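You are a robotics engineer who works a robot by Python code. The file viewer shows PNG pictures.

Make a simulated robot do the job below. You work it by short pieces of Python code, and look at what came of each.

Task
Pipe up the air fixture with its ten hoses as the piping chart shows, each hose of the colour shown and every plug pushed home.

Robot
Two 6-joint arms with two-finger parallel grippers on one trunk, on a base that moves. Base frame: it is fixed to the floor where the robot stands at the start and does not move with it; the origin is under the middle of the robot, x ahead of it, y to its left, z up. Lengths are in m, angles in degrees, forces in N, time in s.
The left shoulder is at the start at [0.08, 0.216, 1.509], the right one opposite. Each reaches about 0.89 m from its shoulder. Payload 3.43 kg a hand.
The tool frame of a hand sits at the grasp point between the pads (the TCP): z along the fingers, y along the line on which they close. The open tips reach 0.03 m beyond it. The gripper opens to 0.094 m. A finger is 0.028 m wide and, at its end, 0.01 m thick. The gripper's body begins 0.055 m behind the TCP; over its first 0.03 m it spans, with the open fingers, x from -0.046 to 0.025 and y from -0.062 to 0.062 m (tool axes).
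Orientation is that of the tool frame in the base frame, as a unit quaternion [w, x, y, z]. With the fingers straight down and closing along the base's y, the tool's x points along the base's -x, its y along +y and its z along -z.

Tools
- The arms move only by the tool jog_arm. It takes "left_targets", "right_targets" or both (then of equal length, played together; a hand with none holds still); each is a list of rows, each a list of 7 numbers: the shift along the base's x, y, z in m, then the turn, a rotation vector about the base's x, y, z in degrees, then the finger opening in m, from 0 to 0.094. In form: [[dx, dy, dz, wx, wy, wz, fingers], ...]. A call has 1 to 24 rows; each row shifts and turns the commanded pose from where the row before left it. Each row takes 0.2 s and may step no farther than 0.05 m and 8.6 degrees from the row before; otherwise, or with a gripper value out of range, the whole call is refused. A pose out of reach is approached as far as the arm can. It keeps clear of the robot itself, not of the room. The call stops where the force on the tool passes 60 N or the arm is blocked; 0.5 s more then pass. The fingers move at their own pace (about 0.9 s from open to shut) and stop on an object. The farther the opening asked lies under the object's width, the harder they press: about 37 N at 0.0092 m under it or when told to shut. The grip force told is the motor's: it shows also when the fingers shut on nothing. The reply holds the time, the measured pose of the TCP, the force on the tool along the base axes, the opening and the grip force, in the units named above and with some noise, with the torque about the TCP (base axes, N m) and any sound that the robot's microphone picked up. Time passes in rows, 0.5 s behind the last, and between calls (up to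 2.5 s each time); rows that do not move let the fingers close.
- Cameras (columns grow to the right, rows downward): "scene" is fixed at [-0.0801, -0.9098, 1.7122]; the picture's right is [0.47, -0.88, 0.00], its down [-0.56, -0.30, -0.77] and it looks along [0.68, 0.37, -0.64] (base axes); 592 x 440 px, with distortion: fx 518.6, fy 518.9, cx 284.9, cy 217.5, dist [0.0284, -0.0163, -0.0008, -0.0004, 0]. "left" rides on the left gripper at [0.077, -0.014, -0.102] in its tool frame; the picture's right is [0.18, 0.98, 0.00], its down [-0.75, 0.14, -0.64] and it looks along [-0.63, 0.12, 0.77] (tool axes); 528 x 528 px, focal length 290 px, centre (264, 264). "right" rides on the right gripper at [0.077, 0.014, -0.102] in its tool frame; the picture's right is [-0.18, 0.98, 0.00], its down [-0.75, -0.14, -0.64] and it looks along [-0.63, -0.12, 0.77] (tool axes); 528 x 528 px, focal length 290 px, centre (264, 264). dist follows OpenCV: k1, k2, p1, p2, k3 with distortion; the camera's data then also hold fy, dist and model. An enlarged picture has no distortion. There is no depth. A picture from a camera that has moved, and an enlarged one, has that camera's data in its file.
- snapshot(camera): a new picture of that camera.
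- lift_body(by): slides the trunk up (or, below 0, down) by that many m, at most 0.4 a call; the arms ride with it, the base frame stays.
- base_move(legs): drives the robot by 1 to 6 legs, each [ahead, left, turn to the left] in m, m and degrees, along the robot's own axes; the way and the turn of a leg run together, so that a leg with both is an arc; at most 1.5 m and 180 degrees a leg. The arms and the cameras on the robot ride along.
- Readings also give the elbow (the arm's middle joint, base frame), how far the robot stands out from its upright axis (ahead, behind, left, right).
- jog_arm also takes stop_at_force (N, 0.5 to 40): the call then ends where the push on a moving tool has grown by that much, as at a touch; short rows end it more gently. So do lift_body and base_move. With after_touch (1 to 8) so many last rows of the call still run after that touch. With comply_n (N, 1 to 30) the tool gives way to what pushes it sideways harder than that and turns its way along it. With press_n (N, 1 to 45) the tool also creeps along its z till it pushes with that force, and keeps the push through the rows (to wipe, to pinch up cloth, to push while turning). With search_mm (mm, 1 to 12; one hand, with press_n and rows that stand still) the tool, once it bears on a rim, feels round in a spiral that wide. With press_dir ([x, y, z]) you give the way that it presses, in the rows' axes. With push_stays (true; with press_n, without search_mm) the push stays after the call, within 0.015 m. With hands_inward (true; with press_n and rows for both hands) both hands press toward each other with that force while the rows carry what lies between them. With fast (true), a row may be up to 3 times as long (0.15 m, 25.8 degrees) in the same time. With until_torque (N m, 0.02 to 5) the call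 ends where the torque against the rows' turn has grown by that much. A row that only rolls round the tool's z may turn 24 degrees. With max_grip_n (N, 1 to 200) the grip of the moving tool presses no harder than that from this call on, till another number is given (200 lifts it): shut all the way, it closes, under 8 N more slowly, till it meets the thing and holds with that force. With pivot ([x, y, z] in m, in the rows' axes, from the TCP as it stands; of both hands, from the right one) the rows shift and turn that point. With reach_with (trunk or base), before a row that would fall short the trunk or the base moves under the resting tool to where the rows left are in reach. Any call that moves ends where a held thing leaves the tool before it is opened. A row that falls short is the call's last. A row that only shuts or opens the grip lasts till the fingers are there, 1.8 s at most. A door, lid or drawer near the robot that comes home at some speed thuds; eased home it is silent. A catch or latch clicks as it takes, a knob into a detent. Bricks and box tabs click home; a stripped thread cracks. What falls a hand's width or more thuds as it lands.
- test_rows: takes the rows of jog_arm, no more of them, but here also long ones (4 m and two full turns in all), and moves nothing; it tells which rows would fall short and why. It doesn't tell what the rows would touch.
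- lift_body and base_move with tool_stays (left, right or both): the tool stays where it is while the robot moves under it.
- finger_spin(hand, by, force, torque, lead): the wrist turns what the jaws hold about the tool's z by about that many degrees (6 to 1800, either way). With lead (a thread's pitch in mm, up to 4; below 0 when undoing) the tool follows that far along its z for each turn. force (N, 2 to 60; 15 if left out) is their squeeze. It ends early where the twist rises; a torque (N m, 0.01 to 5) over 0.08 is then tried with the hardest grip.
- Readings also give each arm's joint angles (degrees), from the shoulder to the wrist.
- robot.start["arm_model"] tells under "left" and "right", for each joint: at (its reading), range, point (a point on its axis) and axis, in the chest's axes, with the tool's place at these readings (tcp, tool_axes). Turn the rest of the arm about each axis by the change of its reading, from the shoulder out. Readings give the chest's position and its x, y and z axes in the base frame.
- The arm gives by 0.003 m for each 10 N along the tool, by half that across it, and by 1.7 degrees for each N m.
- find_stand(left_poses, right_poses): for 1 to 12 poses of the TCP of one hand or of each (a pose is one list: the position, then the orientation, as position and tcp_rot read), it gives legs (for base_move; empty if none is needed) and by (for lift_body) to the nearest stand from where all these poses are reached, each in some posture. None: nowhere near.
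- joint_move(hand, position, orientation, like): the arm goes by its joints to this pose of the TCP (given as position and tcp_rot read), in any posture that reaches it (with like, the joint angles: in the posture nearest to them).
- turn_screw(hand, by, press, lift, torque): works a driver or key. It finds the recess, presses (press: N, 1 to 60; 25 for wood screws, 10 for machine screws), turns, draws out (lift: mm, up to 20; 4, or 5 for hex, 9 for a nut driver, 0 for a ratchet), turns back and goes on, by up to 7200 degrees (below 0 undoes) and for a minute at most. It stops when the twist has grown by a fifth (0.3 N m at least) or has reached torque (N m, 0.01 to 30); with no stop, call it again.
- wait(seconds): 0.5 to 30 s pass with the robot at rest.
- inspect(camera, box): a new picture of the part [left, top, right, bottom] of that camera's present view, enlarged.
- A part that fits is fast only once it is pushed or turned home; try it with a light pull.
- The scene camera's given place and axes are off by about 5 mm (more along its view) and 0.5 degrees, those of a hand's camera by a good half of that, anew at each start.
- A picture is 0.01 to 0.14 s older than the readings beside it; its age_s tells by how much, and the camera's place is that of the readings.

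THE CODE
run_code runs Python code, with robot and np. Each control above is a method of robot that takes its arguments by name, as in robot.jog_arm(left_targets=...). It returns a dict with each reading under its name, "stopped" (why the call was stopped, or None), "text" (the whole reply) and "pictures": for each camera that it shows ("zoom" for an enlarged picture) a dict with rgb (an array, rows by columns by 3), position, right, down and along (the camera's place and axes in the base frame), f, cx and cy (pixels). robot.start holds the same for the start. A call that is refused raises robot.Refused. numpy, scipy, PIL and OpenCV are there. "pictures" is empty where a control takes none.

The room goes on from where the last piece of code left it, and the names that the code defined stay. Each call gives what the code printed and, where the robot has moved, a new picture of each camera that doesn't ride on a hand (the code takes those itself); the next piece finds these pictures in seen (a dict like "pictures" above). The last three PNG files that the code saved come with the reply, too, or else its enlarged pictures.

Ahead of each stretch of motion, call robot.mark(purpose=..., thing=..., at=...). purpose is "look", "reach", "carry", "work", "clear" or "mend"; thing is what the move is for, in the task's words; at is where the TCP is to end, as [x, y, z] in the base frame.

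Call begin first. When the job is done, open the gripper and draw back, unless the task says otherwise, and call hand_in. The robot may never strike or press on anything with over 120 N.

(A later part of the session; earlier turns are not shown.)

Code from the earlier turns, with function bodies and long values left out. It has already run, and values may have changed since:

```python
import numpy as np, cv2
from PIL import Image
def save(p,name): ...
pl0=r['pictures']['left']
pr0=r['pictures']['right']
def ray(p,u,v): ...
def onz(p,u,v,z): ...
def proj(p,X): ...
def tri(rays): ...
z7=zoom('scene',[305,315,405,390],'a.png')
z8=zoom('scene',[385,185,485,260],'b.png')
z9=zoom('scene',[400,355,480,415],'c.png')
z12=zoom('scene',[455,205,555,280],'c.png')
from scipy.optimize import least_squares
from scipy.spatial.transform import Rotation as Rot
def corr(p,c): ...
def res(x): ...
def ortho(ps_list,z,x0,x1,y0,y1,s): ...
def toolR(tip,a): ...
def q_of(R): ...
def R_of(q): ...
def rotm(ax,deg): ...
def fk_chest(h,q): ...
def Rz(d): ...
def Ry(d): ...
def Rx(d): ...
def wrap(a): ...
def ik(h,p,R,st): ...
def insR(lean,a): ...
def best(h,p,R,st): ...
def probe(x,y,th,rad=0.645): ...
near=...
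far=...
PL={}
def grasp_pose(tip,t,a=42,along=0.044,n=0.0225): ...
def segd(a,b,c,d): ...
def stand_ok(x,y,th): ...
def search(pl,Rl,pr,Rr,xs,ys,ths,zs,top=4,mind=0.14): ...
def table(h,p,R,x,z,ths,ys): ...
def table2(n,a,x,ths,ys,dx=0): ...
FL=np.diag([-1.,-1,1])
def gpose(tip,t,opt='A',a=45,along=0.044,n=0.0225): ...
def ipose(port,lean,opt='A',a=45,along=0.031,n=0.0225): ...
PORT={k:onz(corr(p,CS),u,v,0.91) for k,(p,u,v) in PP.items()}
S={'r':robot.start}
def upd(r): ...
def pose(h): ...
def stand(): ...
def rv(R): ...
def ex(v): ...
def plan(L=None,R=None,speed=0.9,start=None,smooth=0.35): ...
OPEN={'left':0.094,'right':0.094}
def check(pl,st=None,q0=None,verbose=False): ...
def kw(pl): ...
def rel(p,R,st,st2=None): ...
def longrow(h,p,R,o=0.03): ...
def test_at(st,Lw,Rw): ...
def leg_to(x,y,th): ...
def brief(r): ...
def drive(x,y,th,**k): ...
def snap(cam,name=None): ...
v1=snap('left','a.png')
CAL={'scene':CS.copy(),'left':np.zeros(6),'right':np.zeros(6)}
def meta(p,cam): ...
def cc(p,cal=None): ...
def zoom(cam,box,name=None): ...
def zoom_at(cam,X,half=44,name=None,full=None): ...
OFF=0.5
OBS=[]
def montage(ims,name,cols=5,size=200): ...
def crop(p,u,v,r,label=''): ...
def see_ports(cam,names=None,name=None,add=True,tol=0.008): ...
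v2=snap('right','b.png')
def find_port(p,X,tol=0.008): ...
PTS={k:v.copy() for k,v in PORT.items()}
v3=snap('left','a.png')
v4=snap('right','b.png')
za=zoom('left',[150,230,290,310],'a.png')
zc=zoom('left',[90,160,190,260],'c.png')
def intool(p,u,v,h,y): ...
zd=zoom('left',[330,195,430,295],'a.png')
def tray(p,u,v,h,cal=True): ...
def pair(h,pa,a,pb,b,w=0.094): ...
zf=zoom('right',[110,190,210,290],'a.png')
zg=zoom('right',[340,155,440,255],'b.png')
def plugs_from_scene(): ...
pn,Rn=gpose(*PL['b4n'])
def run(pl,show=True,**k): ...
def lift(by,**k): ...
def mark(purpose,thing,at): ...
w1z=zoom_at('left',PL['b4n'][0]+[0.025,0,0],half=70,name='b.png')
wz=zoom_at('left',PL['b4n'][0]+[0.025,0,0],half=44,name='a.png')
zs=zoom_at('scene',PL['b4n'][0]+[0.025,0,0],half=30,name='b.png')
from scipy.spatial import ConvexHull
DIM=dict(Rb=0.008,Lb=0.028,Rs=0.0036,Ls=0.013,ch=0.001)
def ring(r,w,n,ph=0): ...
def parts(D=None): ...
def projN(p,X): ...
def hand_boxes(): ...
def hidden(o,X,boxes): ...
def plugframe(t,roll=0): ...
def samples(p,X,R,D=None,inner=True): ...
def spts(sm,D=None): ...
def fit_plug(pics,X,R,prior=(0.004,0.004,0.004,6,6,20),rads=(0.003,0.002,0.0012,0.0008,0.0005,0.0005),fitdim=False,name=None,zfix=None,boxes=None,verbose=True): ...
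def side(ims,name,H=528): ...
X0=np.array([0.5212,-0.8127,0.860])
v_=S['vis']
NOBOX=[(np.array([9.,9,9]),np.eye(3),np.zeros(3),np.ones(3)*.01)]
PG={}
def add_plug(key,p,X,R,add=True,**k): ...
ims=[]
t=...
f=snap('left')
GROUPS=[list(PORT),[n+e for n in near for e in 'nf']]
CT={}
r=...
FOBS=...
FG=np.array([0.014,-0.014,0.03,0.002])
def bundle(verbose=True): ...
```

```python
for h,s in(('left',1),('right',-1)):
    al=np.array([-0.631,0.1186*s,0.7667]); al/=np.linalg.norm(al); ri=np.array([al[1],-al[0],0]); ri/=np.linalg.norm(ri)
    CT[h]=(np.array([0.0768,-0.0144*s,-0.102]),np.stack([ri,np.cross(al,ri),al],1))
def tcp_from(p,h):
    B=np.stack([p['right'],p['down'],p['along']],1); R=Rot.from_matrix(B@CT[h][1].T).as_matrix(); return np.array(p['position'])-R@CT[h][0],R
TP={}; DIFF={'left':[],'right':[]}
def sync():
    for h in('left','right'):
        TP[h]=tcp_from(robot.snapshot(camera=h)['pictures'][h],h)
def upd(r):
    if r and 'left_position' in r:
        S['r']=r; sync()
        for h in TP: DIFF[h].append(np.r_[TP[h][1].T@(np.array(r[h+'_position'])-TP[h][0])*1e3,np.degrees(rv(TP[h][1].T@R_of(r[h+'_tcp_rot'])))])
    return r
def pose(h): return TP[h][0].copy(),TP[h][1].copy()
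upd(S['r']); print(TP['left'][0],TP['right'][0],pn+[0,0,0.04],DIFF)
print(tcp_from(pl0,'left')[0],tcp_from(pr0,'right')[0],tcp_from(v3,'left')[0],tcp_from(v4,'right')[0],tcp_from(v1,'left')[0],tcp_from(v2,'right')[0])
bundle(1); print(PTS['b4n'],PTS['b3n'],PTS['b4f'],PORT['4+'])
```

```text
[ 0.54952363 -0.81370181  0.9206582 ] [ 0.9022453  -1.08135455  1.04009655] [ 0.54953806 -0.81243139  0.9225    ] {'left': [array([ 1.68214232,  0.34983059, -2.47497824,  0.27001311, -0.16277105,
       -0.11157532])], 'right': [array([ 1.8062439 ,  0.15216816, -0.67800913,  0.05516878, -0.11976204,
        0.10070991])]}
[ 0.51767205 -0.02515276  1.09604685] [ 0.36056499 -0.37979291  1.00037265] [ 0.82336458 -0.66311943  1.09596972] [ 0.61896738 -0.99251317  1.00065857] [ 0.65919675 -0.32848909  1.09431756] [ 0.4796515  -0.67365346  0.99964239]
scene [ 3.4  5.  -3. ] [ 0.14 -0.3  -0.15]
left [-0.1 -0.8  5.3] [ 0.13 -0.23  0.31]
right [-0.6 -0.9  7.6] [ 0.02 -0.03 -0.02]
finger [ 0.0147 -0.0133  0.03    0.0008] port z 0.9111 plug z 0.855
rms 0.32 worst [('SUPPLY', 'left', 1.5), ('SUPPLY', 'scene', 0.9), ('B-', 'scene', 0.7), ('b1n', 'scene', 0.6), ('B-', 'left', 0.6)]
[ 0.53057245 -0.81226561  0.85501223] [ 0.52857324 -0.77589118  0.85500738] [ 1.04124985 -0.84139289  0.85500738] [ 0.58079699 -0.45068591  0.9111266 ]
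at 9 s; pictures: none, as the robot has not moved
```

```python
VAR={'left':np.array([.5,.1])**2,'right':np.array([.5,.1])**2}; INN=[]
def upd(r,pred=None):
    "pred: {hand:(p,R,q)} expected poses, q = extra variance scale"
    if not(r and 'left_position' in r): return r
    S['r']=r
    for h in('left','right'):
        pc,Rc=tcp_from(robot.snapshot(camera=h)['pictures'][h],h); pr_,Rr=np.array(r[h+'_position']),R_of(r[h+'_tcp_rot'])
        DIFF[h].append(np.r_[Rc.T@(pr_-pc)*1e3,np.degrees(rv(Rc.T@Rr))])
        pm=(pc+pr_)/2; Rm=ex(rv(Rr@Rc.T)/2)@Rc; Vm=np.array([.55,.11])**2
        if pred and h in pred:
            p,R,q=pred[h]; V=VAR[h]+q*np.array([.35,.08])**2; e=(pm-p)*1e3; er=np.degrees(rv(Rm@R.T)); INN.append((h,e.round(1),er.round(2)))
            K=V/(V+Vm)
            if np.linalg.norm(e)>3.0 or np.linalg.norm(er)>0.8: K=np.ones(2); V=Vm*1e3
            TP[h]=(p+K[0]*(pm-p),ex(K[1]*np.radians(er))@R); VAR[h]=V*Vm/(V+Vm)
        else: TP[h]=(pm,Rm); VAR[h]=Vm
    return r
def fixcam(p,cam):
    p['cam']=cam; p['view']=(cam,S['r']['time_s'])
    if cam!='scene':
        P,R=TP[cam]; B=R@CT[cam][1]; p['position']=P+R@CT[cam][0]; p['right'],p['down'],p['along']=B.T.copy()
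    p['boxes']=hand_boxes(); return p
def meta(p,cam=None): 
    q={k:v for k,v in p.items() if k not in('rgb','boxes')}; q['cam']=cam or p['cam']; return q
def snap(cam,name=None):
    p=fixcam(robot.snapshot(camera=cam)['pictures'][cam],cam)
    if name: save(p,name)
    return p
def zoom(cam,box,name=None):
    p=fixcam(robot.inspect(camera=cam,box=[int(round(b)) for b in box])['pictures']['zoom'],cam)
    if name: save(p,name)
    return p
def run(pl,show=True,**k):
    n=len(next(iter(pl.values()))[0]); before={h:pose(h) for h in TP}
    for i in range(0,n,24):
        r=robot.jog_arm(**{h+'_targets':v[0][i:i+24] for h,v in pl.items()},**k)
        if r['stopped']: break
    pred={h:before[h]+(0.1,) for h in TP if h not in pl}
    if not r['stopped'] and not any(x in k for x in('press_n','comply_n')) and 'short' not in r['text']:
        for h,v in pl.items(): pred[h]=v[1][-1][:2]+(min(4,0.15+10*np.linalg.norm(v[1][-1][0]-v[1][0][0])),)
    upd(r,pred)
    for h,v in pl.items(): OPEN[h]=v[0][-1][6]
    if show or r['stopped']:
        brief(r)
        for h,v in pl.items():
            p,R=pose(h); print('   est',h,p.round(4),'err',((p-v[1][-1][0])*1e3).round(1),np.degrees(rv(R@v[1][-1][1].T)).round(2))
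    return r
import re
src_bundle=True
def bundle(verbose=True):
    names=sorted({o[0] for o in OBS}); cams=['scene','left','right']
    x0=np.r_[np.concatenate([CAL[c] for c in cams]),FG,np.concatenate([PTS[k] for k in names])]
    idx={k:22+3*i for i,k in enumerate(names)}
    vk=[('scene',) if o[1]['cam']=='scene' else o[1].get('view',(o[1]['cam'],)+tuple(np.round(o[1]['position'],3))) for o in OBS]; views=list(dict.fromkeys(vk)); nv=len(x0); vi={k:nv+6*i for i,k in enumerate(views)}
    x0=np.r_[x0,np.zeros(6*len(views))]; vs=np.concatenate([np.r_[[0.0005]*3,[np.radians(.1)]*3]*(1 if len(k)==2 else 1.6) for k in views])
    C=np.array([cams.index(o[1]['cam']) for o in OBS]); I=np.array([idx[o[0]] for o in OBS]); V=np.array([vi[k] for k in vk])
    Pp=np.array([o[1]['position'] for o in OBS]); B=np.array([np.stack([o[1]['right'],o[1]['down'],o[1]['along']],1) for o in OBS])
    uv=np.array([[(o[2]-o[1]['cx'])/o[1]['f'],(o[3]-o[1]['cy'])/o[1]['f']] for o in OBS]); sig=np.array([(0.00015 if o[1]['cam']=='scene' else 0.0005)*(1 if o[0] in PORT else 2.5) for o in OBS])
    a3=np.arange(3); hm=(C>0)[:,None]
    def f(x):
        X=x[I[:,None]+a3]-x[V[:,None]+a3]*hm-Pp; X=X-np.cross(x[V[:,None]+3+a3]*hm,X); q=np.zeros_like(X)
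        for ci in range(3):
            m=C==ci; c=x[6*ci:6*ci+6]; R=ex(c[3:])
            if ci==0: q[m]=np.einsum('nij,ni->nj',B[m],(X[m]-c[:3])@R)
            else: q[m]=(np.einsum('nij,ni->nj',B[m],X[m])-c[:3])@R
        r=((q[:,:2]/q[:,2:]-uv)/sig[:,None]).ravel()
        pr=[x[:3]/0.006,x[3:6]/np.radians(.5),x[6:9]/[.003,.003,.005],x[9:12]/np.radians(.3),x[12:15]/[.003,.003,.005],x[15:18]/np.radians(.3),x[nv:]/vs]
        pr.append([(x[idx[k]+2]-0.91)/0.02 for k in names if k in PORT])
        for g in GROUPS:
            z=np.array([x[idx[k]+2] for k in g if k in idx]); pr.append((z-z.mean())/0.0001)
        g=x[18:22]; pr.append([(g[0]+g[1])/2/0.003,(g[0]-g[1]-0.028)/0.001,(g[2]-0.03)/0.001,(g[3]-0.0015)/0.001])
        Rc={h:ex(x[6*cams.index(h)+3:][:3]) for h in cams[1:]}
        for h,p,u,v,sd_,cn,w in FOBS:
            c=x[6*cams.index(h):][:6]; q1=(CT[h][1].T@(np.array([g[cn],sd_*(w/2+g[3]),g[2]])-CT[h][0])-c[:3])@Rc[h]
            pr.append((q1[:2]/q1[2]-[(u-p['cx'])/p['f'],(v-p['cy'])/p['f']])/0.002)
        return np.concatenate([r]+pr)
    x=x0.copy()
    for it in range(6):
        r0=f(x); J=np.stack([(f(x+1e-6*e)-r0)/1e-6 for e in np.eye(len(x))],1); w=np.ones(len(r0)); n2=2*len(OBS); w[:n2]=1/np.sqrt(1+(r0[:n2]/2)**2) if it else 1
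        Jw=J*w[:,None]; H=Jw.T@Jw; x=x-np.linalg.solve(H,Jw.T@(r0*w))
    for i,c in enumerate(cams): CAL[c]=x[6*i:6*i+6]
    FG[:]=x[18:22]
    for k in names:
        PTS[k]=x[idx[k]:idx[k]+3]
        if k in PORT: PORT[k]=PTS[k].copy()
    r=np.linalg.norm(f(x)[:2*len(OBS)].reshape(-1,2),axis=1); sd=np.sqrt(np.diag(np.linalg.inv(H)))
    if verbose:
        for c in cams: print(c,(CAL[c][:3]*1e3).round(1),np.degrees(CAL[c][3:]).round(2))
        print('finger',FG.round(4),'4+',PORT['4+'].round(4),(sd[idx['4+']:][:3]*1e3).round(1),'plug z',PTS['b4n'][2].round(4))
        print('rms',np.sqrt((r**2).mean()).round(2),'worst',[(OBS[i][0],OBS[i][1]['cam'],float(r[i].round(1))) for i in np.argsort(-r)[:5]])
        if verbose>1:
            for k in PORT: print(k,PORT[k].round(4),(sd[idx[k]:idx[k]+3]*1e3).round(1),sum(o[0]==k for o in OBS))
upd(S['r']); bundle(1)
def look_plug(h,key,name='a.png',half=50):
    X,R=PG[key]; X=PTS[key]+0.012*R[:,2]; p=zoom_at(h,PTS[key],half=half)
    X,R=fit_plug([p],X,R,prior=(0.004,0.004,0.004,0.5,4,3),zfix=X[2],name=name); return X,R
X,R=look_plug('left','b4n'); print(pose('left')[0])
```

```text
scene [ 3.3  3.5 -3.9] [ 0.2  -0.36 -0.08]
left [-0.5 -0.4  5. ] [ 0.14 -0.09  0.29]
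right [-0.5 -0.5  7.3] [ 0.01 -0.03 -0.01]
finger [ 0.0145 -0.0136  0.0297  0.0009] 4+ [ 0.581  -0.4505  0.9113] [1.3 0.6 1.3] plug z 0.8554
rms 0.24 worst [('b1n', 'scene', 0.6), ('SUPPLY', 'scene', 0.6), ('B-', 'scene', 0.5), ('x5', 'scene', 0.5), ('x5', 'left', 0.5)]
fit [ 0.5193 -0.8116  0.8554] axis [-0.999  0.054 -0.   ] shift(plug axes) [ 0.   0.  -0.5] [ 0.1  0.2 -0.4] sd [0.04 0.05 0.06] [0.5 0.1 0.7] inl [(236, 0.96)] 
[ 0.54981181 -0.81355091  0.9221291 ]
at 9 s; pictures: a.png
```

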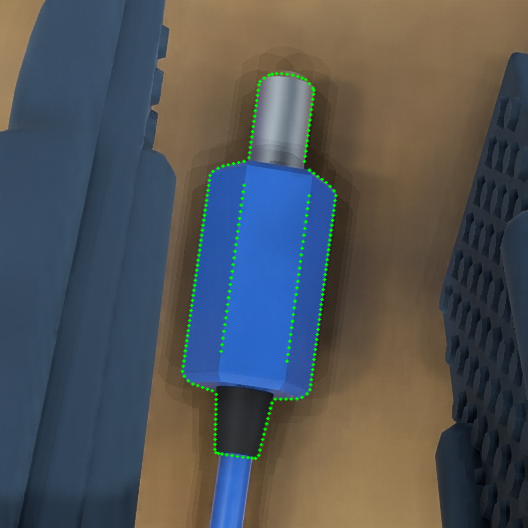

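```python
def gp(X,R,opt='A',along=0.030,n=0.0245,a=45):
    t=R[:,2]*[1,1,0]; t=t/np.linalg.norm(t); return gpose(X,t,opt,a,along,n)
g,Rg=gp(X,R); print(g)
mark('reach','blue hose',g)
r=run(plan(L=[(g+[0,0,0.018],Rg,0.026),(g+[0,0,0.004],Rg,0.026,0.25)]))
z0=pose('left')[0]
rows=[[0,0,-0.001,0,0,0,0.026]]*9+[[0,0,0.0012,0,0,0,0.026]]
r=upd(robot.jog_arm(left_targets=rows,stop_at_force=3,after_touch=1)); brief(r); print(pose('left')[0],z0)
p=zoom_at('left',X,half=60,name='a.png'); zs=zoom_at('scene',X,half=30,name='b.png')
```

```text
[ 0.5492327  -0.81319882  0.87993375]
t 9.8 stopped None stand [ 0.317 -0.568 -8.152  1.43 ]
   left [0.5486, -0.8138, 0.8836] F [-0.2, 0.1, -0.4] T [0.03, 0.0, -0.02] w 0.026 g 0.0
   right [0.9006, -1.0819, 1.0393] F [0.1, 0.6, 0.5] T [-0.04, 0.0, 0.03] w 0.0295 g 0.0
  > left joints allow a turn about the tool's z of: [220.0, -110.0]
   est left [ 0.5484 -0.8134  0.8837] err [-0.8 -0.2 -0.2] [-0.17  0.17  0.08]
t 11.8 stopped None stand [ 0.317 -0.568 -8.152  1.43 ]
   left [0.5481, -0.8128, 0.8823] F [-0.5, 0.2, 0.1] T [-0.01, -0.01, -0.03] w 0.026 g 0.0
   right [0.9008, -1.082, 1.0391] F [-0.2, -1.1, 0.3] T [0.0, 0.02, 0.01] w 0.0295 g 0.1
  > left joints allow a turn about the tool's z of: [220.0, -110.0]
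  > a touch in row 5; it went on from row 10
[ 0.5477851  -0.81210786  0.88224473] [ 0.54844577 -0.81335606  0.88374817]
at 12 s; pictures: scene, a.png, b.png
```

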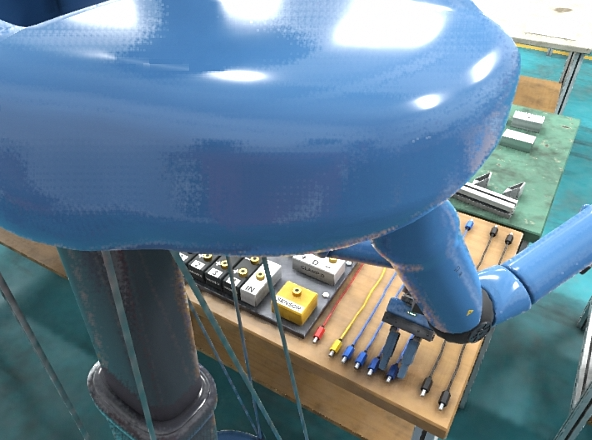

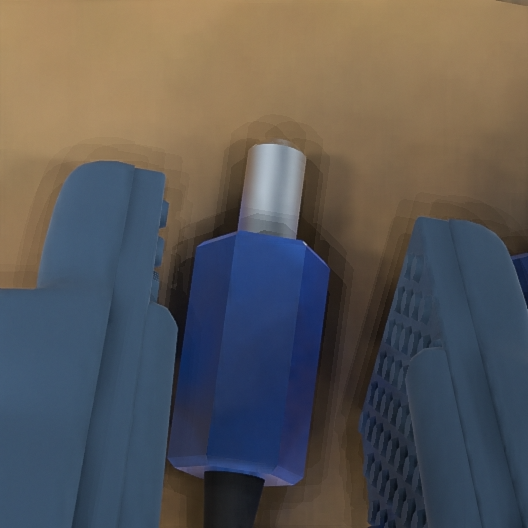

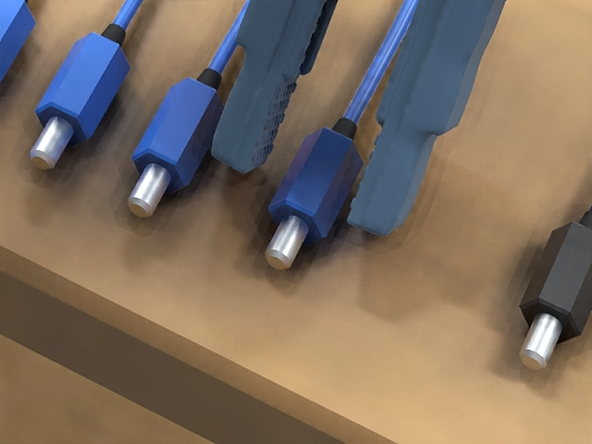

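```python
def grip(h,o,**k):
    before={x:pose(x)+(0.1,) for x in TP}
    r=robot.jog_arm(**{h+'_targets':[[0,0,0,0,0,0,o]]},**k); upd(r,before); OPEN[h]=o; brief(r); return r
X,R=fit_plug([p],X+[0,0,0.0015],R,prior=(0.004,0.004,0.004,0.5,4,3))
P_,R_=pose('left'); print('in tool before',(R_.T@(X-P_)).round(4),(R_.T@R).round(3))
grip('left',0.0)
p=zoom_at('left',X-0.008*R[:,2],half=50); zs=zoom_at('scene',X,half=30,name='b.png')
X2,R2=fit_plug([p],X,R,prior=(0.003,0.003,0.003,4,4,30),name='a.png')
P_,R_=pose('left'); print('in tool after',(R_.T@(X2-P_)).round(4),(R_.T@R2).round(3))
```

```text
fit [ 0.5183 -0.8117  0.8573] axis [-0.998  0.056 -0.002] shift(plug axes) [0.2 0.4 1. ] [ 0.1 -0.1  0.2] sd [0.05 0.4  0.12] [0.5 0.1 0.6] inl [(228, 0.89)] 
in tool before [ 0.0031 -0.001   0.0385] [[-0.003  0.711  0.703]
 [-1.    -0.008  0.004]
 [ 0.008 -0.703  0.711]]
t 12.6 stopped None stand [ 0.317 -0.569 -8.152  1.43 ]
   left [0.5483, -0.8131, 0.8822] F [-0.2, -0.5, 0.0] T [0.0, 0.01, 0.01] w 0.0145 g 36.8
   right [0.9008, -1.082, 1.0391] F [0.0, 0.7, 0.3] T [0.02, 0.02, 0.04] w 0.0295 g 0.0
  > left joints allow a turn about the tool's z of: [220.0, -110.0]
fit [ 0.518  -0.811   0.8569] axis [-0.999  0.042 -0.002] shift(plug axes) [-0.7 -0.5  0.3] [ 0.   0.8 -0.5] sd [0.07 0.52 0.16] [1.3 0.3 0.9] inl [(124, 0.92)] 
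in tool after [ 0.0031 -0.0001  0.0391] [[-0.019  0.712  0.702]
 [-1.    -0.017 -0.01 ]
 [ 0.005 -0.702  0.712]]
at 13 s; pictures: scene, b.png, a.png
```

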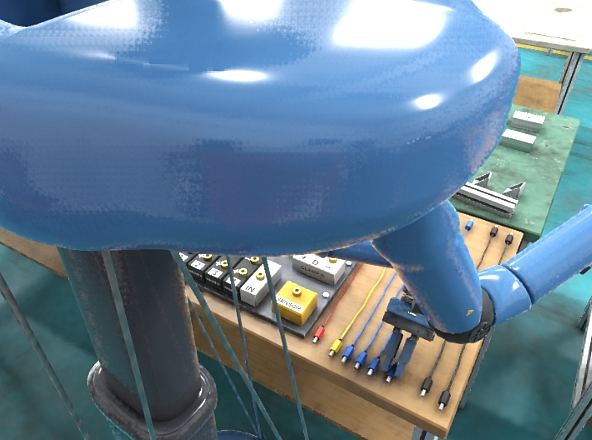

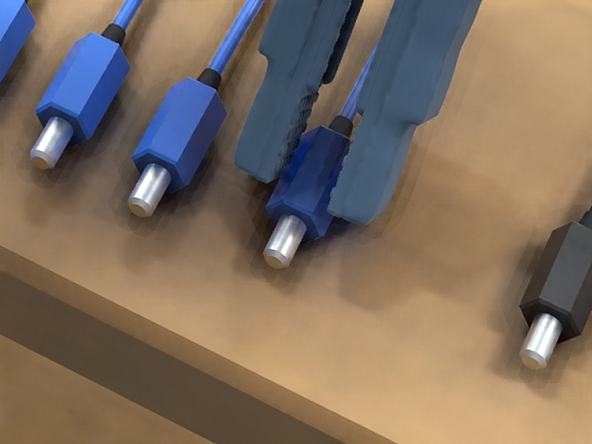

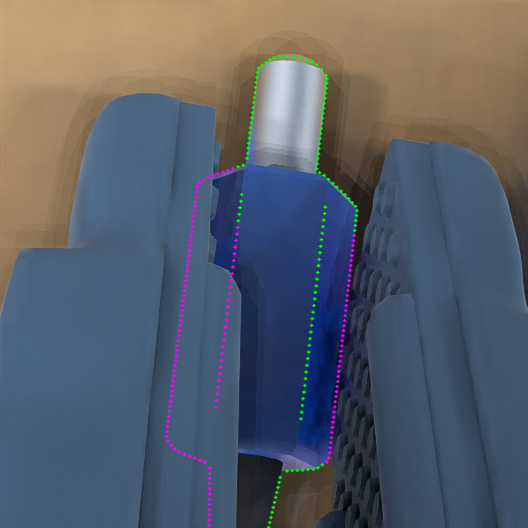

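```python
HOLD={'left':(R_.T@(X2-P_),R_.T@R2)}
GROUPS=[list(PORT),[n+e for n in near for e in 'nf']]
_b=bundle
def slerp(Ra,Rb,f): return ex(f*rv(Rb@Ra.T))@Ra
# pin the table height found by touch: add it as a level of the plug group
ZPLUG=0.857
OBS.append(('b4n',dict(cam='left',view=('touch',0),position=np.array([0.5305,-0.5,ZPLUG]),right=np.array([-1.,0,0]),down=np.array([0,0,-1.]),along=np.array([0,-1.,0]),f=1000,cx=0,cy=0),0,0)); OBS.pop()
Xf=PTS['b4f']+0.012*PG['b4f'][1][:,2]; Xf[2]=ZPLUG
gf,Rgf=gp(Xf,PG['b4f'][1],'B',n=0.0255); print(gf)
pL,RL=pose('left'); pR,RR=pose('right'); Rins=insR(150,45)
pl=plan(L=[(pL+[0.01,0,0.04],slerp(RL,Rins,0.08),0),(np.array([0.63,-0.73,0.985]),slerp(RL,Rins,0.4),0),(np.array([0.69,-0.675,1.0]),slerp(RL,Rins,0.65),0),(np.array([0.695,-0.67,1.0]),slerp(RL,Rins,0.7),0)],
        R=[(pR,RR,0.03),(pR+[0.04,0.03,-0.01],RR,0.03),(gf+[-0.01,-0.09,0.09],Rgf,0.028),(gf+[-0.005,0,0.04],Rgf,0.028,0.7)])
check(pl); print(robot.test_rows(**kw(pl))['text'])
```

```text
[ 1.02379952 -0.839484    0.8825    ]
left 12 rows; margins [14, 7, 3, 0, -2, -2, -1, 2, 5, 8, 11, 12, 13] max jump 18 end q [ -43.    2.    0.  118.   -5. -102.   27.]
right 12 rows; margins [43, 44, 45, 46, 47, 49, 52, 53, 49, 44, 42, 39, 36] max jump 4 end q [ -4.  26.   0.  60.   1. -42.  -1.]
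arm gap [0.2, 0.18, 0.17, 0.18, 0.19, 0.2, 0.2, 0.21, 0.21, 0.2, 0.19, 0.18, 0.16]
left hand would fall short: row 4, 5 (row 4: joint 5 at its end (1 is at the shoulder); short by 0.016 m and 4.0 degrees; another posture of the arm reaches the last pose; with reach_with the robot looks for a place from which the rows are in reach)
at 13 s; pictures: scene
```

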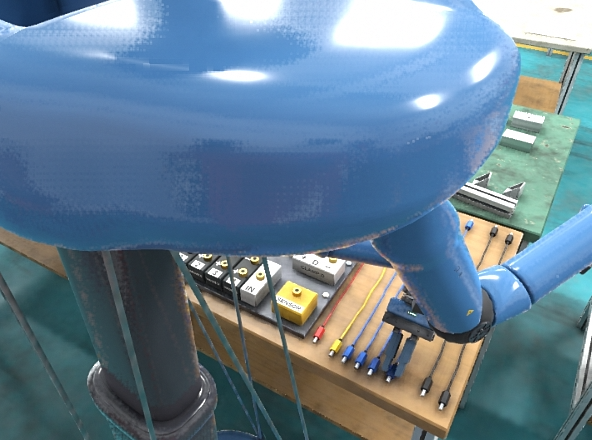

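```python
pl=plan(L=[(pL+[0.015,0,0.028],slerp(RL,Rins,0.13),0),(np.array([0.645,-0.76,0.955]),slerp(RL,Rins,0.47),0),(np.array([0.69,-0.685,0.99]),slerp(RL,Rins,0.7),0),(np.array([0.695,-0.67,1.0]),slerp(RL,Rins,0.75),0)],
        R=[(pR,RR,0.03),(pR+[0.04,0.03,-0.01],RR,0.03),(gf+[-0.01,-0.09,0.09],Rgf,0.028),(gf+[-0.005,0,0.04],Rgf,0.028,0.7)])
check(pl); t=robot.test_rows(**kw(pl))['text']; print(t)
if 'every row' in t:
    mark('reach','blue hose',gf)
    r=run(pl)
    a=snap('left'); b=snap('right'); side([a['rgb'],b['rgb']],'a.png')
```

```text
left 13 rows; margins [14, 11, 9, 7, 6, 6, 7, 8, 10, 12, 15, 16, 17, 18] max jump 13 end q [-44.  -1.   0. 120.  -7. -97.  27.]
right 13 rows; margins [43, 43, 44, 45, 46, 47, 49, 52, 53, 48, 44, 42, 39, 36] max jump 4 end q [ -4.  26.   0.  60.   1. -42.  -1.]
arm gap [0.2, 0.18, 0.17, 0.17, 0.17, 0.18, 0.18, 0.19, 0.19, 0.2, 0.19, 0.19, 0.18, 0.17]
every row is in reach
t 15.8 stopped None stand [ 0.317 -0.569 -8.152  1.43 ]
   left [0.6961, -0.6706, 1.0006] F [0.4, 0.3, -0.3] T [-0.01, 0.01, 0.0] w 0.0145 g 37.0
   right [1.0188, -0.8409, 0.9233] F [0.3, 0.2, 0.1] T [0.01, -0.01, -0.04] w 0.0277 g 0.1
  > left joints allow a turn about the tool's z of: [200.0, -140.0]
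  > right joints allow a turn about the tool's z of: [170.0, -170.0]
   est left [ 0.6953 -0.6705  0.9998] err [ 0.3 -0.5 -0.2] [ 0.22  0.01 -0.06]
   est right [ 1.0188 -0.8405  0.923 ] err [-0.  -1.   0.5] [ 0.02 -0.15  0.02]
at 16 s; pictures: scene, a.png
```

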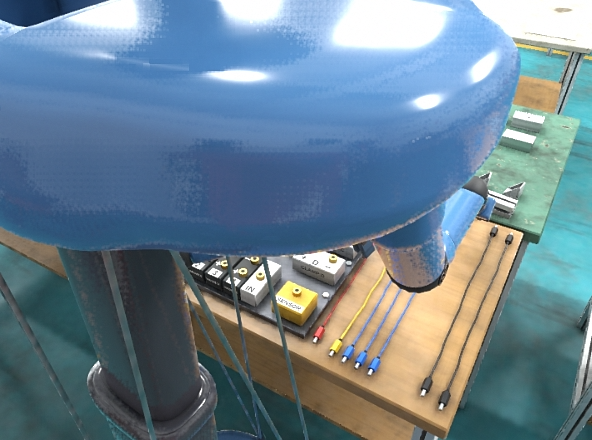

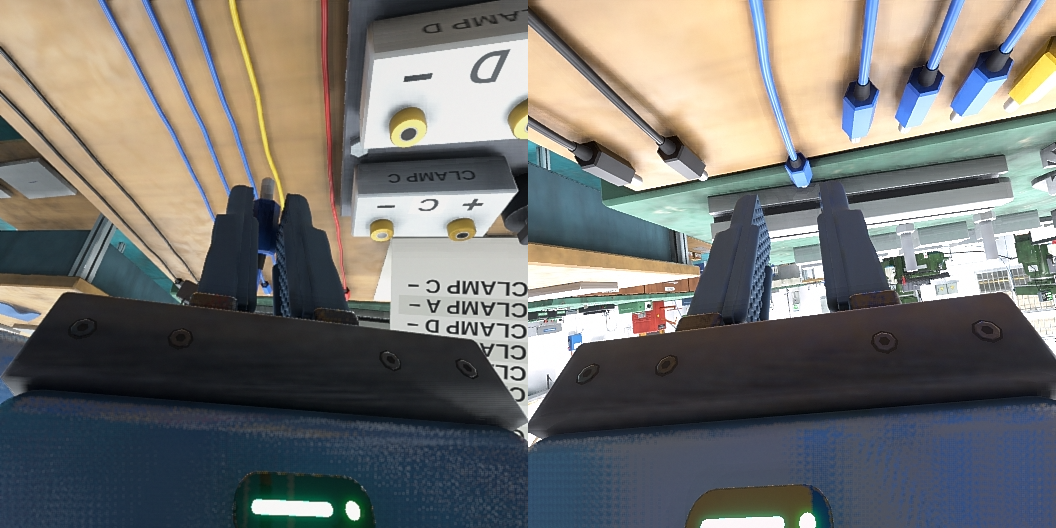

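```python
p=zoom('right',[215,115,325,225],'a.png')
print(onz(cc(b),269,168,0.857),onz(cc(b),262,155,0.857),onz(cc(b),332,108,0.857),PTS['b3f'])
zs=zoom('scene',[420,160,540,250],'b.png')
```

```text
[ 1.08913813 -0.84251624  0.857     ] [ 1.06856615 -0.84322016  0.857     ] [ 1.0370889  -0.80241579  0.857     ] [ 1.03971029 -0.80205655  0.85539877]
at 16 s; pictures: a.png, b.png
```

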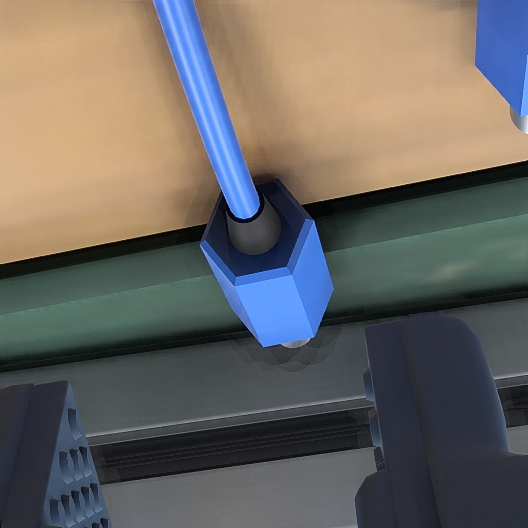

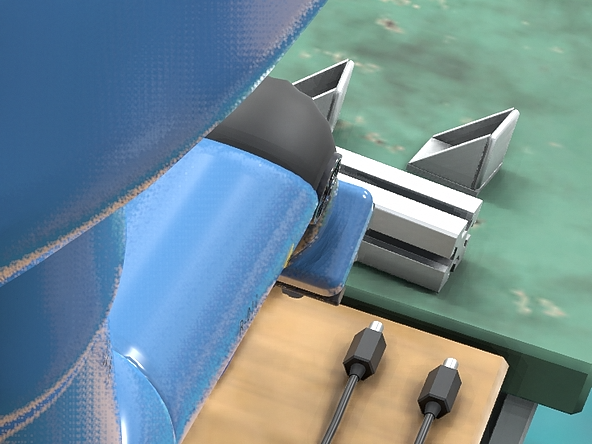

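```python
ims=[]; f=snap('right')
for n in('b3','b2','b1','k1','k2'):
    k=n+'f'; R=PG[k][1]; X=PTS[k]+0.012*R[:,2]; q=zoom_at('right',PTS[k],half=55,full=f); X,R,im=add_plug(k,q,X,R,verbose=True); ims.append(im)
print(see_ports('left',names=['D-','C-','C+','D+']).keys())
bundle(1)
X0=onz(cc(p),254,236,0.857)+np.array([0.0275,0,0]); print(X0)
X,R=fit_plug([p],X0,plugframe([1,-0.03,0]),prior=(0.004,0.002,0.006,4,6,15)); ims.append(S['vis'][0])
montage(ims,'a.png',cols=3,size=300)
for uv in[(100,292),(400,235),(100,360),(400,315),(100,440),(360,395)]: print(uv,onz(cc(p),*uv,0.85).round(3))
```

```text
fit [ 1.0563 -0.8031  0.8554] axis [ 0.999 -0.049  0.008] shift(plug axes) [-0.1  0.   4.6] [-0.5  0.5  0.9] sd [0.05 0.05 0.16] [0.2 0.2 0.6] inl [(186, 0.96)] 
fit [ 1.0574 -0.7754  0.8554] axis [ 0.999 -0.051  0.001] shift(plug axes) [0.2 0.  4.3] [-0.1  0.3 -0.1] sd [0.07 0.05 0.15] [0.2 0.2 0.5] inl [(207, 0.88)] 
fit [ 1.0589 -0.7472  0.8554] axis [ 0.999 -0.05   0.008] shift(plug axes) [ 0.9 -0.   4.3] [-0.5  0.4  1.6] sd [0.08 0.05 0.16] [0.3 0.3 0.5] inl [(243, 0.79)] 
fit [ 1.0628 -0.9034  0.8554] axis [ 1.    -0.031  0.008] shift(plug axes) [-2.   0.   5.8] [-0.6  1.1 -1.2] sd [0.09 0.05 0.18] [0.3 0.3 0.7] inl [(167, 0.73)] 
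fit [ 1.0504 -0.9428  0.8554] axis [ 0.999 -0.038  0.002] shift(plug axes) [-2.6  0.   5.4] [-0.2  1.   0.3] sd [0.1  0.05 0.16] [0.3 0.3 0.6] inl [(228, 0.74)] 
dict_keys(['D-', 'C-', 'C+'])
scene [ 1.4  4.  -2.4] [ 0.16 -0.39 -0.09]
left [-0.3 -0.9  4. ] [ 0.09 -0.13  0.26]
right [-0.5 -0.6  6.2] [ 0.11 -0.09  0.03]
finger [ 0.0154 -0.0128  0.0294  0.0009] 4+ [ 0.5803 -0.4503  0.9122] [0.8 0.5 0.9] plug z 0.856
rms 0.3 worst [('B-', 'scene', 0.9), ('SUPPLY', 'scene', 0.8), ('B-', 'left', 0.7), ('D-', 'scene', 0.6), ('b1n', 'scene', 0.6)]
[ 1.10848841 -0.8419231   0.857     ]
fit [ 1.1077 -0.842   0.8563] axis [ 1.    -0.016 -0.008] shift(plug axes) [-0.1 -0.7 -0.8] [ 0.5  0.8 -0. ] sd [0.13 0.5  1.33] [0.5 0.3 1. ] inl [(109, 0.94)] 
(100, 292) [ 1.105 -0.87   0.85 ]
(400, 235) [ 1.107 -0.823  0.85 ]
(100, 360) [ 1.133 -0.879  0.85 ]
(400, 315) [ 1.14  -0.825  0.85 ]
(100, 440) [ 1.178 -0.892  0.85 ]
(360, 395) [ 1.181 -0.837  0.85 ]
at 16 s; pictures: a.png
```

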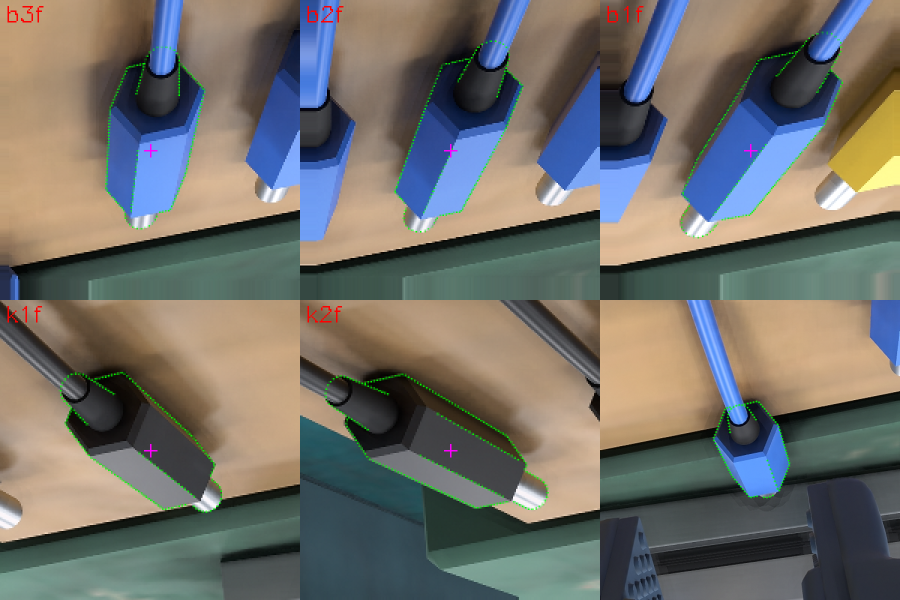

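```python
X[2]=0.857
g,Rg=gp(X,R,'B',n=0.0265); print(g, best('right',g,Rg,stand()),best('right',g,Rg,stand()[:3]+(1.375,)),ik('left',*pose('left'),stand()[:3]+(1.375,))[0][:2])
mark('reach','blue hose',g)
lift(-0.055,tool_stays='both')
p=zoom_at('right',X-0.012*R[:,2],half=44)
X,R=fit_plug([p],X,R,prior=(0.004,0.002,0.004,2,6,5),zfix=0.8567,name='a.png'); print(pose('right')[0])
```

```text
[ 1.07767173 -0.84150056  0.8835    ] -99 14.306175826056517 (array([ -43.96978918,    3.66171071,    0.        ,  125.73536677,
         -7.46940232, -107.44910396,   25.39243702]), np.float64(7.550896036727849))
t 17.4 stopped None stand [ 0.318 -0.568 -8.152  1.376]
   left [0.6966, -0.6704, 1.0011] F [0.2, 0.4, 0.5] T [0.0, -0.02, 0.01] w 0.0145 g 37.1
   right [1.0177, -0.8401, 0.9236] F [0.2, 0.4, 0.9] T [0.03, 0.0, -0.01] w 0.0277 g 0.0
fit [ 1.1068 -0.841   0.8567] axis [ 1.    -0.016 -0.007] shift(plug axes) [ 1.  -0.3 -0.9] [-0.1  0.   0.2] sd [0.06 0.05 0.24] [0.3 0.2 0.7] inl [(134, 0.91)] 
[ 1.01838332 -0.83959125  0.92376543]
at 17 s; pictures: scene, a.png
```

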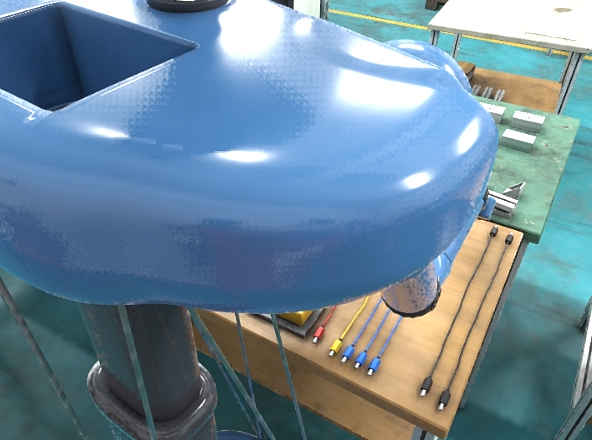

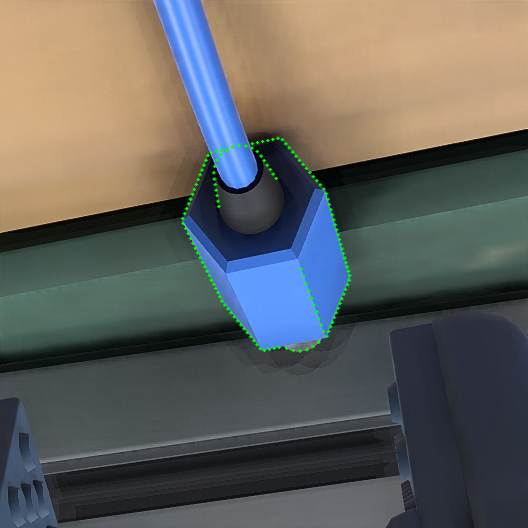

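```python
g,Rg=gp(X,R,'B',n=0.0263)
pl=plan(R=[(g+[-0.012,0,0.026],Rg,0.028),(g+[0,0,0.003],Rg,0.028,0.3)]); check(pl)
r=run(pl)
p=zoom_at('right',X-0.012*R[:,2],half=60)
Xb,Rb_=fit_plug([p],X,R,prior=(0.004,0.002,0.004,2,6,5),name='a.png'); P_,R_=pose('right'); print('in tool',(R_.T@(Xb-P_)).round(4),(R_.T@Rb_).round(3))
```

```text
right 3 rows; margins [48, 35, 24, 16] max jump 13 end q [ -4.  40.   0.  40.   5. -35.  -6.]
t 18.4 stopped None stand [ 0.318 -0.568 -8.158  1.376]
   left [0.6964, -0.6704, 1.0008] F [0.3, 0.3, -1.0] T [0.02, -0.02, 0.04] w 0.0145 g 37.2
   right [1.0759, -0.8407, 0.8847] F [0.1, 0.1, -0.5] T [-0.01, 0.01, -0.01] w 0.0277 g 0.1
  > right joints allow a turn about the tool's z of: [180.0, -160.0]
   est right [ 1.0763 -0.8405  0.8854] err [-0.5 -0.  -0.6] [-0.05  0.12  0.05]
fit [ 1.1086 -0.8417  0.8555] axis [ 1.    -0.024 -0.009] shift(plug axes) [-0.7 -1.1  1.8] [ 0.1 -0.4  0.2] sd [0.1  0.22 0.95] [0.5 0.2 0.7] inl [(132, 0.82)] 
in tool [-0.0018 -0.0007  0.0439] [[-0.01  -0.712 -0.702]
 [ 1.    -0.007 -0.008]
 [ 0.001 -0.703  0.712]]
at 18 s; pictures: scene, a.png
```

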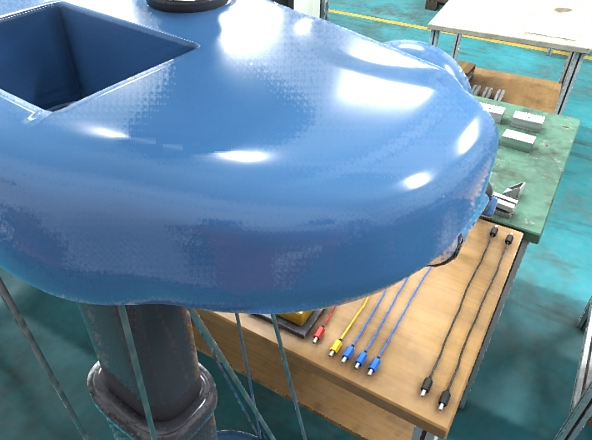

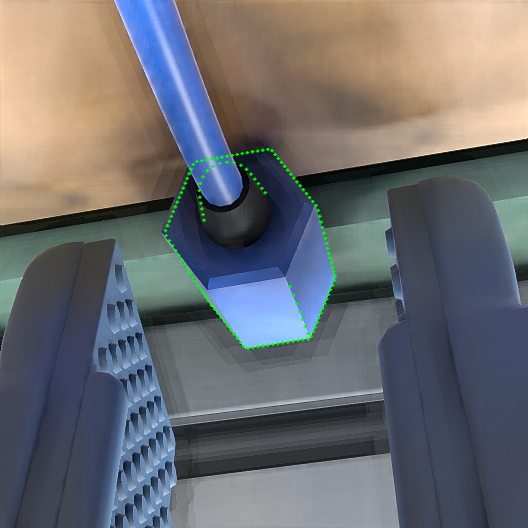

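```python
def touch_grip(h,dxy=(0,0),n=8):
    o=OPEN[h]; rows=[[dxy[0]/2,dxy[1]/2,-0.001,0,0,0,o]]*2+[[0,0,-0.001,0,0,0,o]]*(n-2)+[[0,0,0.0008,0,0,0,o],[0,0,0,0,0,0,0.0]]
    oth='left' if h=='right' else 'right'; b={oth:pose(oth)+(0.1,)}
    r=upd(robot.jog_arm(**{h+'_targets':[[float(v) for v in x] for x in rows]},stop_at_force=2.5,after_touch=2),b); OPEN[h]=0.0; brief(r); return r
def in_hand(h,X0=None,R0=None,prior=(0.002,0.002,0.003,3,3,15),name=None,extra=(),half=50):
    P_,R_=pose(h)
    if X0 is None: X0,R0=P_+R_@HOLD[h][0],R_@HOLD[h][1]
    p=zoom_at(h,X0-0.008*R0[:,2],half=half)
    X,R=fit_plug([p]+list(extra),X0,R0,prior=prior,name=name)
    HOLD[h]=(R_.T@(X-P_),R_.T@R); print('in tool',h,HOLD[h][0].round(4),'axis',HOLD[h][1][:,2].round(3),'u',HOLD[h][1][:,0].round(2)); return X,R
r=touch_grip('right',(0.001,-0.0005))
Xb,Rb_=in_hand('right',Xb+[0,0.0005,0.0005],Rb_,name='a.png'); print(pose('right')[0])
```

```text
t 21.3 stopped None stand [ 0.318 -0.568 -8.152  1.376]
   left [0.6966, -0.6704, 1.0007] F [1.0, 0.1, 0.1] T [-0.02, 0.01, -0.02] w 0.0145 g 36.7
   right [1.0776, -0.8431, 0.8816] F [0.2, 0.2, 0.5] T [-0.03, 0.01, 0.01] w 0.0141 g 37.4
  > right joints allow a turn about the tool's z of: [180.0, -160.0]
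  > a touch in row 8; it went on from row 9
fit [ 1.1083 -0.8432  0.8568] axis [ 0.999 -0.034 -0.007] shift(plug axes) [-2.   0.8 -0.2] [-0.1 -0.6 -0. ] sd [0.18 0.33 1.56] [0.8 0.3 0.8] inl [(79, 0.92)] 
in tool right [-0.0036 -0.0003  0.0393] axis [-0.706 -0.019  0.708] u [-0.02  1.    0.01]
[ 1.07809553 -0.8424529   0.88220488]
at 21 s; pictures: scene, a.png
```

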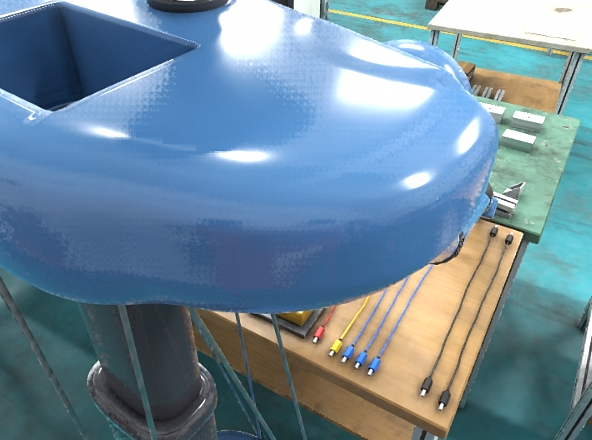

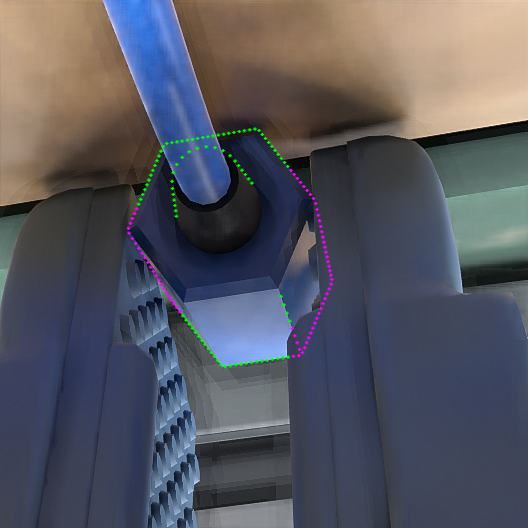

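```python
def ins_pose(h,port,lean,gap,opt,a=45):
    "tool pose with the stem tip `gap` above the port's top"
    R=insR(lean,a); R=R if opt=='A' else R@FL
    ax=R@HOLD[h][1][:,2]; c=np.cross(ax,[0,0,-1.]); R=ex(c/max(np.linalg.norm(c),1e-9)*np.arcsin(np.linalg.norm(c)))@R
    P=PORT[port] if isinstance(port,str) else np.array(port)
    return P+[0,0,DIM['Ls']+gap]-R@HOLD[h][0],R
hL=ins_pose('left','4+',150,0.022,'A'); hR=ins_pose('right','C+',-90,0.035,'B'); print(hL[0],hR[0])
mark('carry','blue hose',hR[0])
lift(0.10); drive(0.26,-0.55,0)
pL,RL=pose('left'); pR,RR=pose('right')
pl=plan(L=[(pL*0.6+hL[0]*0.4+[0,0,0.0],slerp(RL,hL[1],0.4),0),(hL[0]+[0,0,0.04],slerp(RL,hL[1],0.9),0),(hL[0],hL[1],0,0.7)],
        R=[(np.array([0.90,-0.71,1.02]),slerp(RR,hR[1],0.5),0),(hR[0]+[0,-0.03,0.025],slerp(RR,hR[1],0.92),0),(hR[0],hR[1],0,0.7)])
check(pl); t=robot.test_rows(**kw(pl))['text']; print(t)
a=snap('left'); b=snap('right'); side([a['rgb'],b['rgb']],'a.png')
```

```text
[ 0.55832184 -0.43785074  0.97650664] [ 0.81311493 -0.57474452  0.98990344]
t 23.1 stopped None stand [ 0.319 -0.568 -8.152  1.479]
   left [0.6981, -0.6706, 1.0996] F [-0.3, 0.3, -0.5] T [-0.01, -0.01, -0.02] w 0.0145 g 36.9
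   right [1.078, -0.841, 0.9814] F [0.5, -0.2, -0.5] T [-0.02, -0.04, 0.0] w 0.0141 g 37.0
t 25.0 stopped None stand [ 0.253 -0.548  0.04   1.478]
   left [0.6429, -0.5949, 1.1033] F [0.1, 0.3, -0.1] T [-0.01, 0.0, -0.03] w 0.0145 g 37.5
   right [1.0458, -0.7097, 0.9854] F [-0.6, 0.2, 0.1] T [-0.01, -0.02, 0.02] w 0.0141 g 36.8
left 17 rows; margins [8, 10, 12, 15, 17, 17, 16, 15, 15, 14, 13, 12, 11, 11, 11, 12, 15, 20] max jump 6 end q [-19. -41.   0. 127.  10. -43. -16.]
right 17 rows; margins [10, 20, 27, 33, 37, 41, 38, 33, 28, 25, 22, 21, 19, 19, 19, 20, 23, 27] max jump 10 end q [ -5.  20.   0.  74.  45. -88.  96.]
arm gap [0.17, 0.18, 0.18, 0.19, 0.2, 0.22, 0.23, 0.24, 0.25, 0.27, 0.28, 0.29, 0.3, 0.32, 0.31, 0.31, 0.3, 0.29]
every row is in reach
at 25 s; pictures: scene, a.png
```

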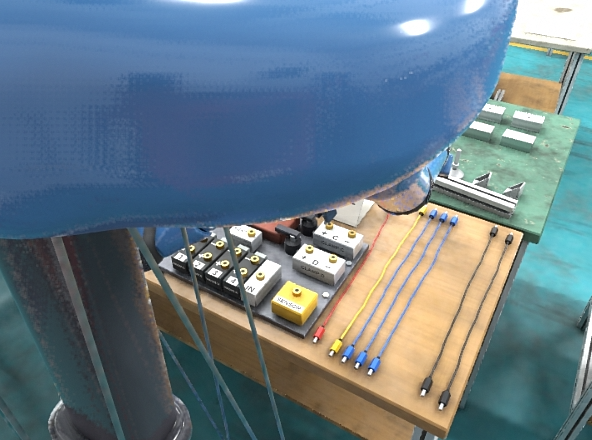

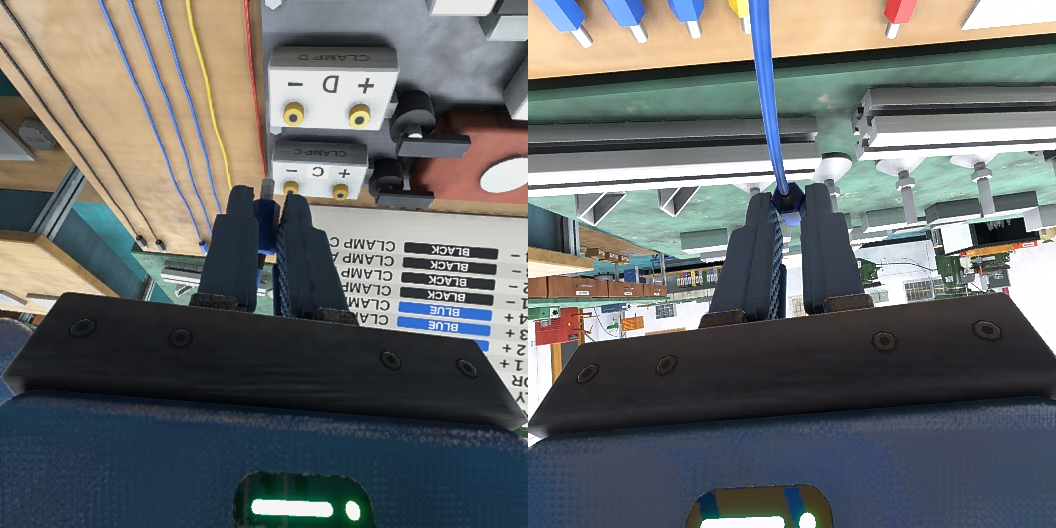

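```python
print(see_ports('left',names=['D-','D+','C+']).keys())
r=run(pl)
a=snap('left'); b=snap('right'); side([a['rgb'],b['rgb']],'a.png')
in_hand('left'); v_=S['vis']; in_hand('right'); side(v_+S['vis'],'b.png')
zs=zoom('scene',[200,170,380,305],'c.png')
```

```text
dict_keys(['D-', 'D+', 'C+'])
t 29.2 stopped None stand [ 0.258 -0.548  0.034  1.477]
   left [0.561, -0.4402, 0.9756] F [0.1, 0.6, -0.4] T [-0.01, 0.0, -0.01] w 0.0144 g 37.2
   right [0.8144, -0.5761, 0.9885] F [-0.9, -1.7, 0.3] T [-0.05, -0.03, -0.02] w 0.0141 g 37.2
  > left joints allow a turn about the tool's z of: [150.0, -190.0]
  > right joints allow a turn about the tool's z of: [70.0, -260.0]
   est left [ 0.5603 -0.4405  0.9753] err [ 2.  -2.6 -1.2] [-0.09  0.31  0.39]
   est right [ 0.8141 -0.5751  0.9897] err [ 1.  -0.4 -0.2] [-0.01 -0.16 -0.08]
fit [ 0.5811 -0.4523  0.9449] axis [-0.031  0.013 -0.999] shift(plug axes) [-0.   1.2  0.3] [-1.7 -0.   0.3] sd [0.07 0.49 0.16] [1.2 0.2 0.8] inl [(127, 0.87)] 
in tool left [ 0.0041 -0.0002  0.0384] axis [ 0.723 -0.009  0.691] u [-0.01 -1.    0.  ]
fit [ 0.8148 -0.55    0.9594] axis [ 0.019 -0.005 -1.   ] shift(plug axes) [ 0.3  0.1 -0.1] [-0.3  0.9 -0.3] sd [0.16 0.31 1.45] [0.7 0.2 0.8] inl [(85, 0.94)] 
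in tool right [-0.0036  0.      0.0392] axis [-0.709 -0.002  0.705] u [-0.  1.  0.]
at 29 s; pictures: scene, a.png, b.png, c.png
```

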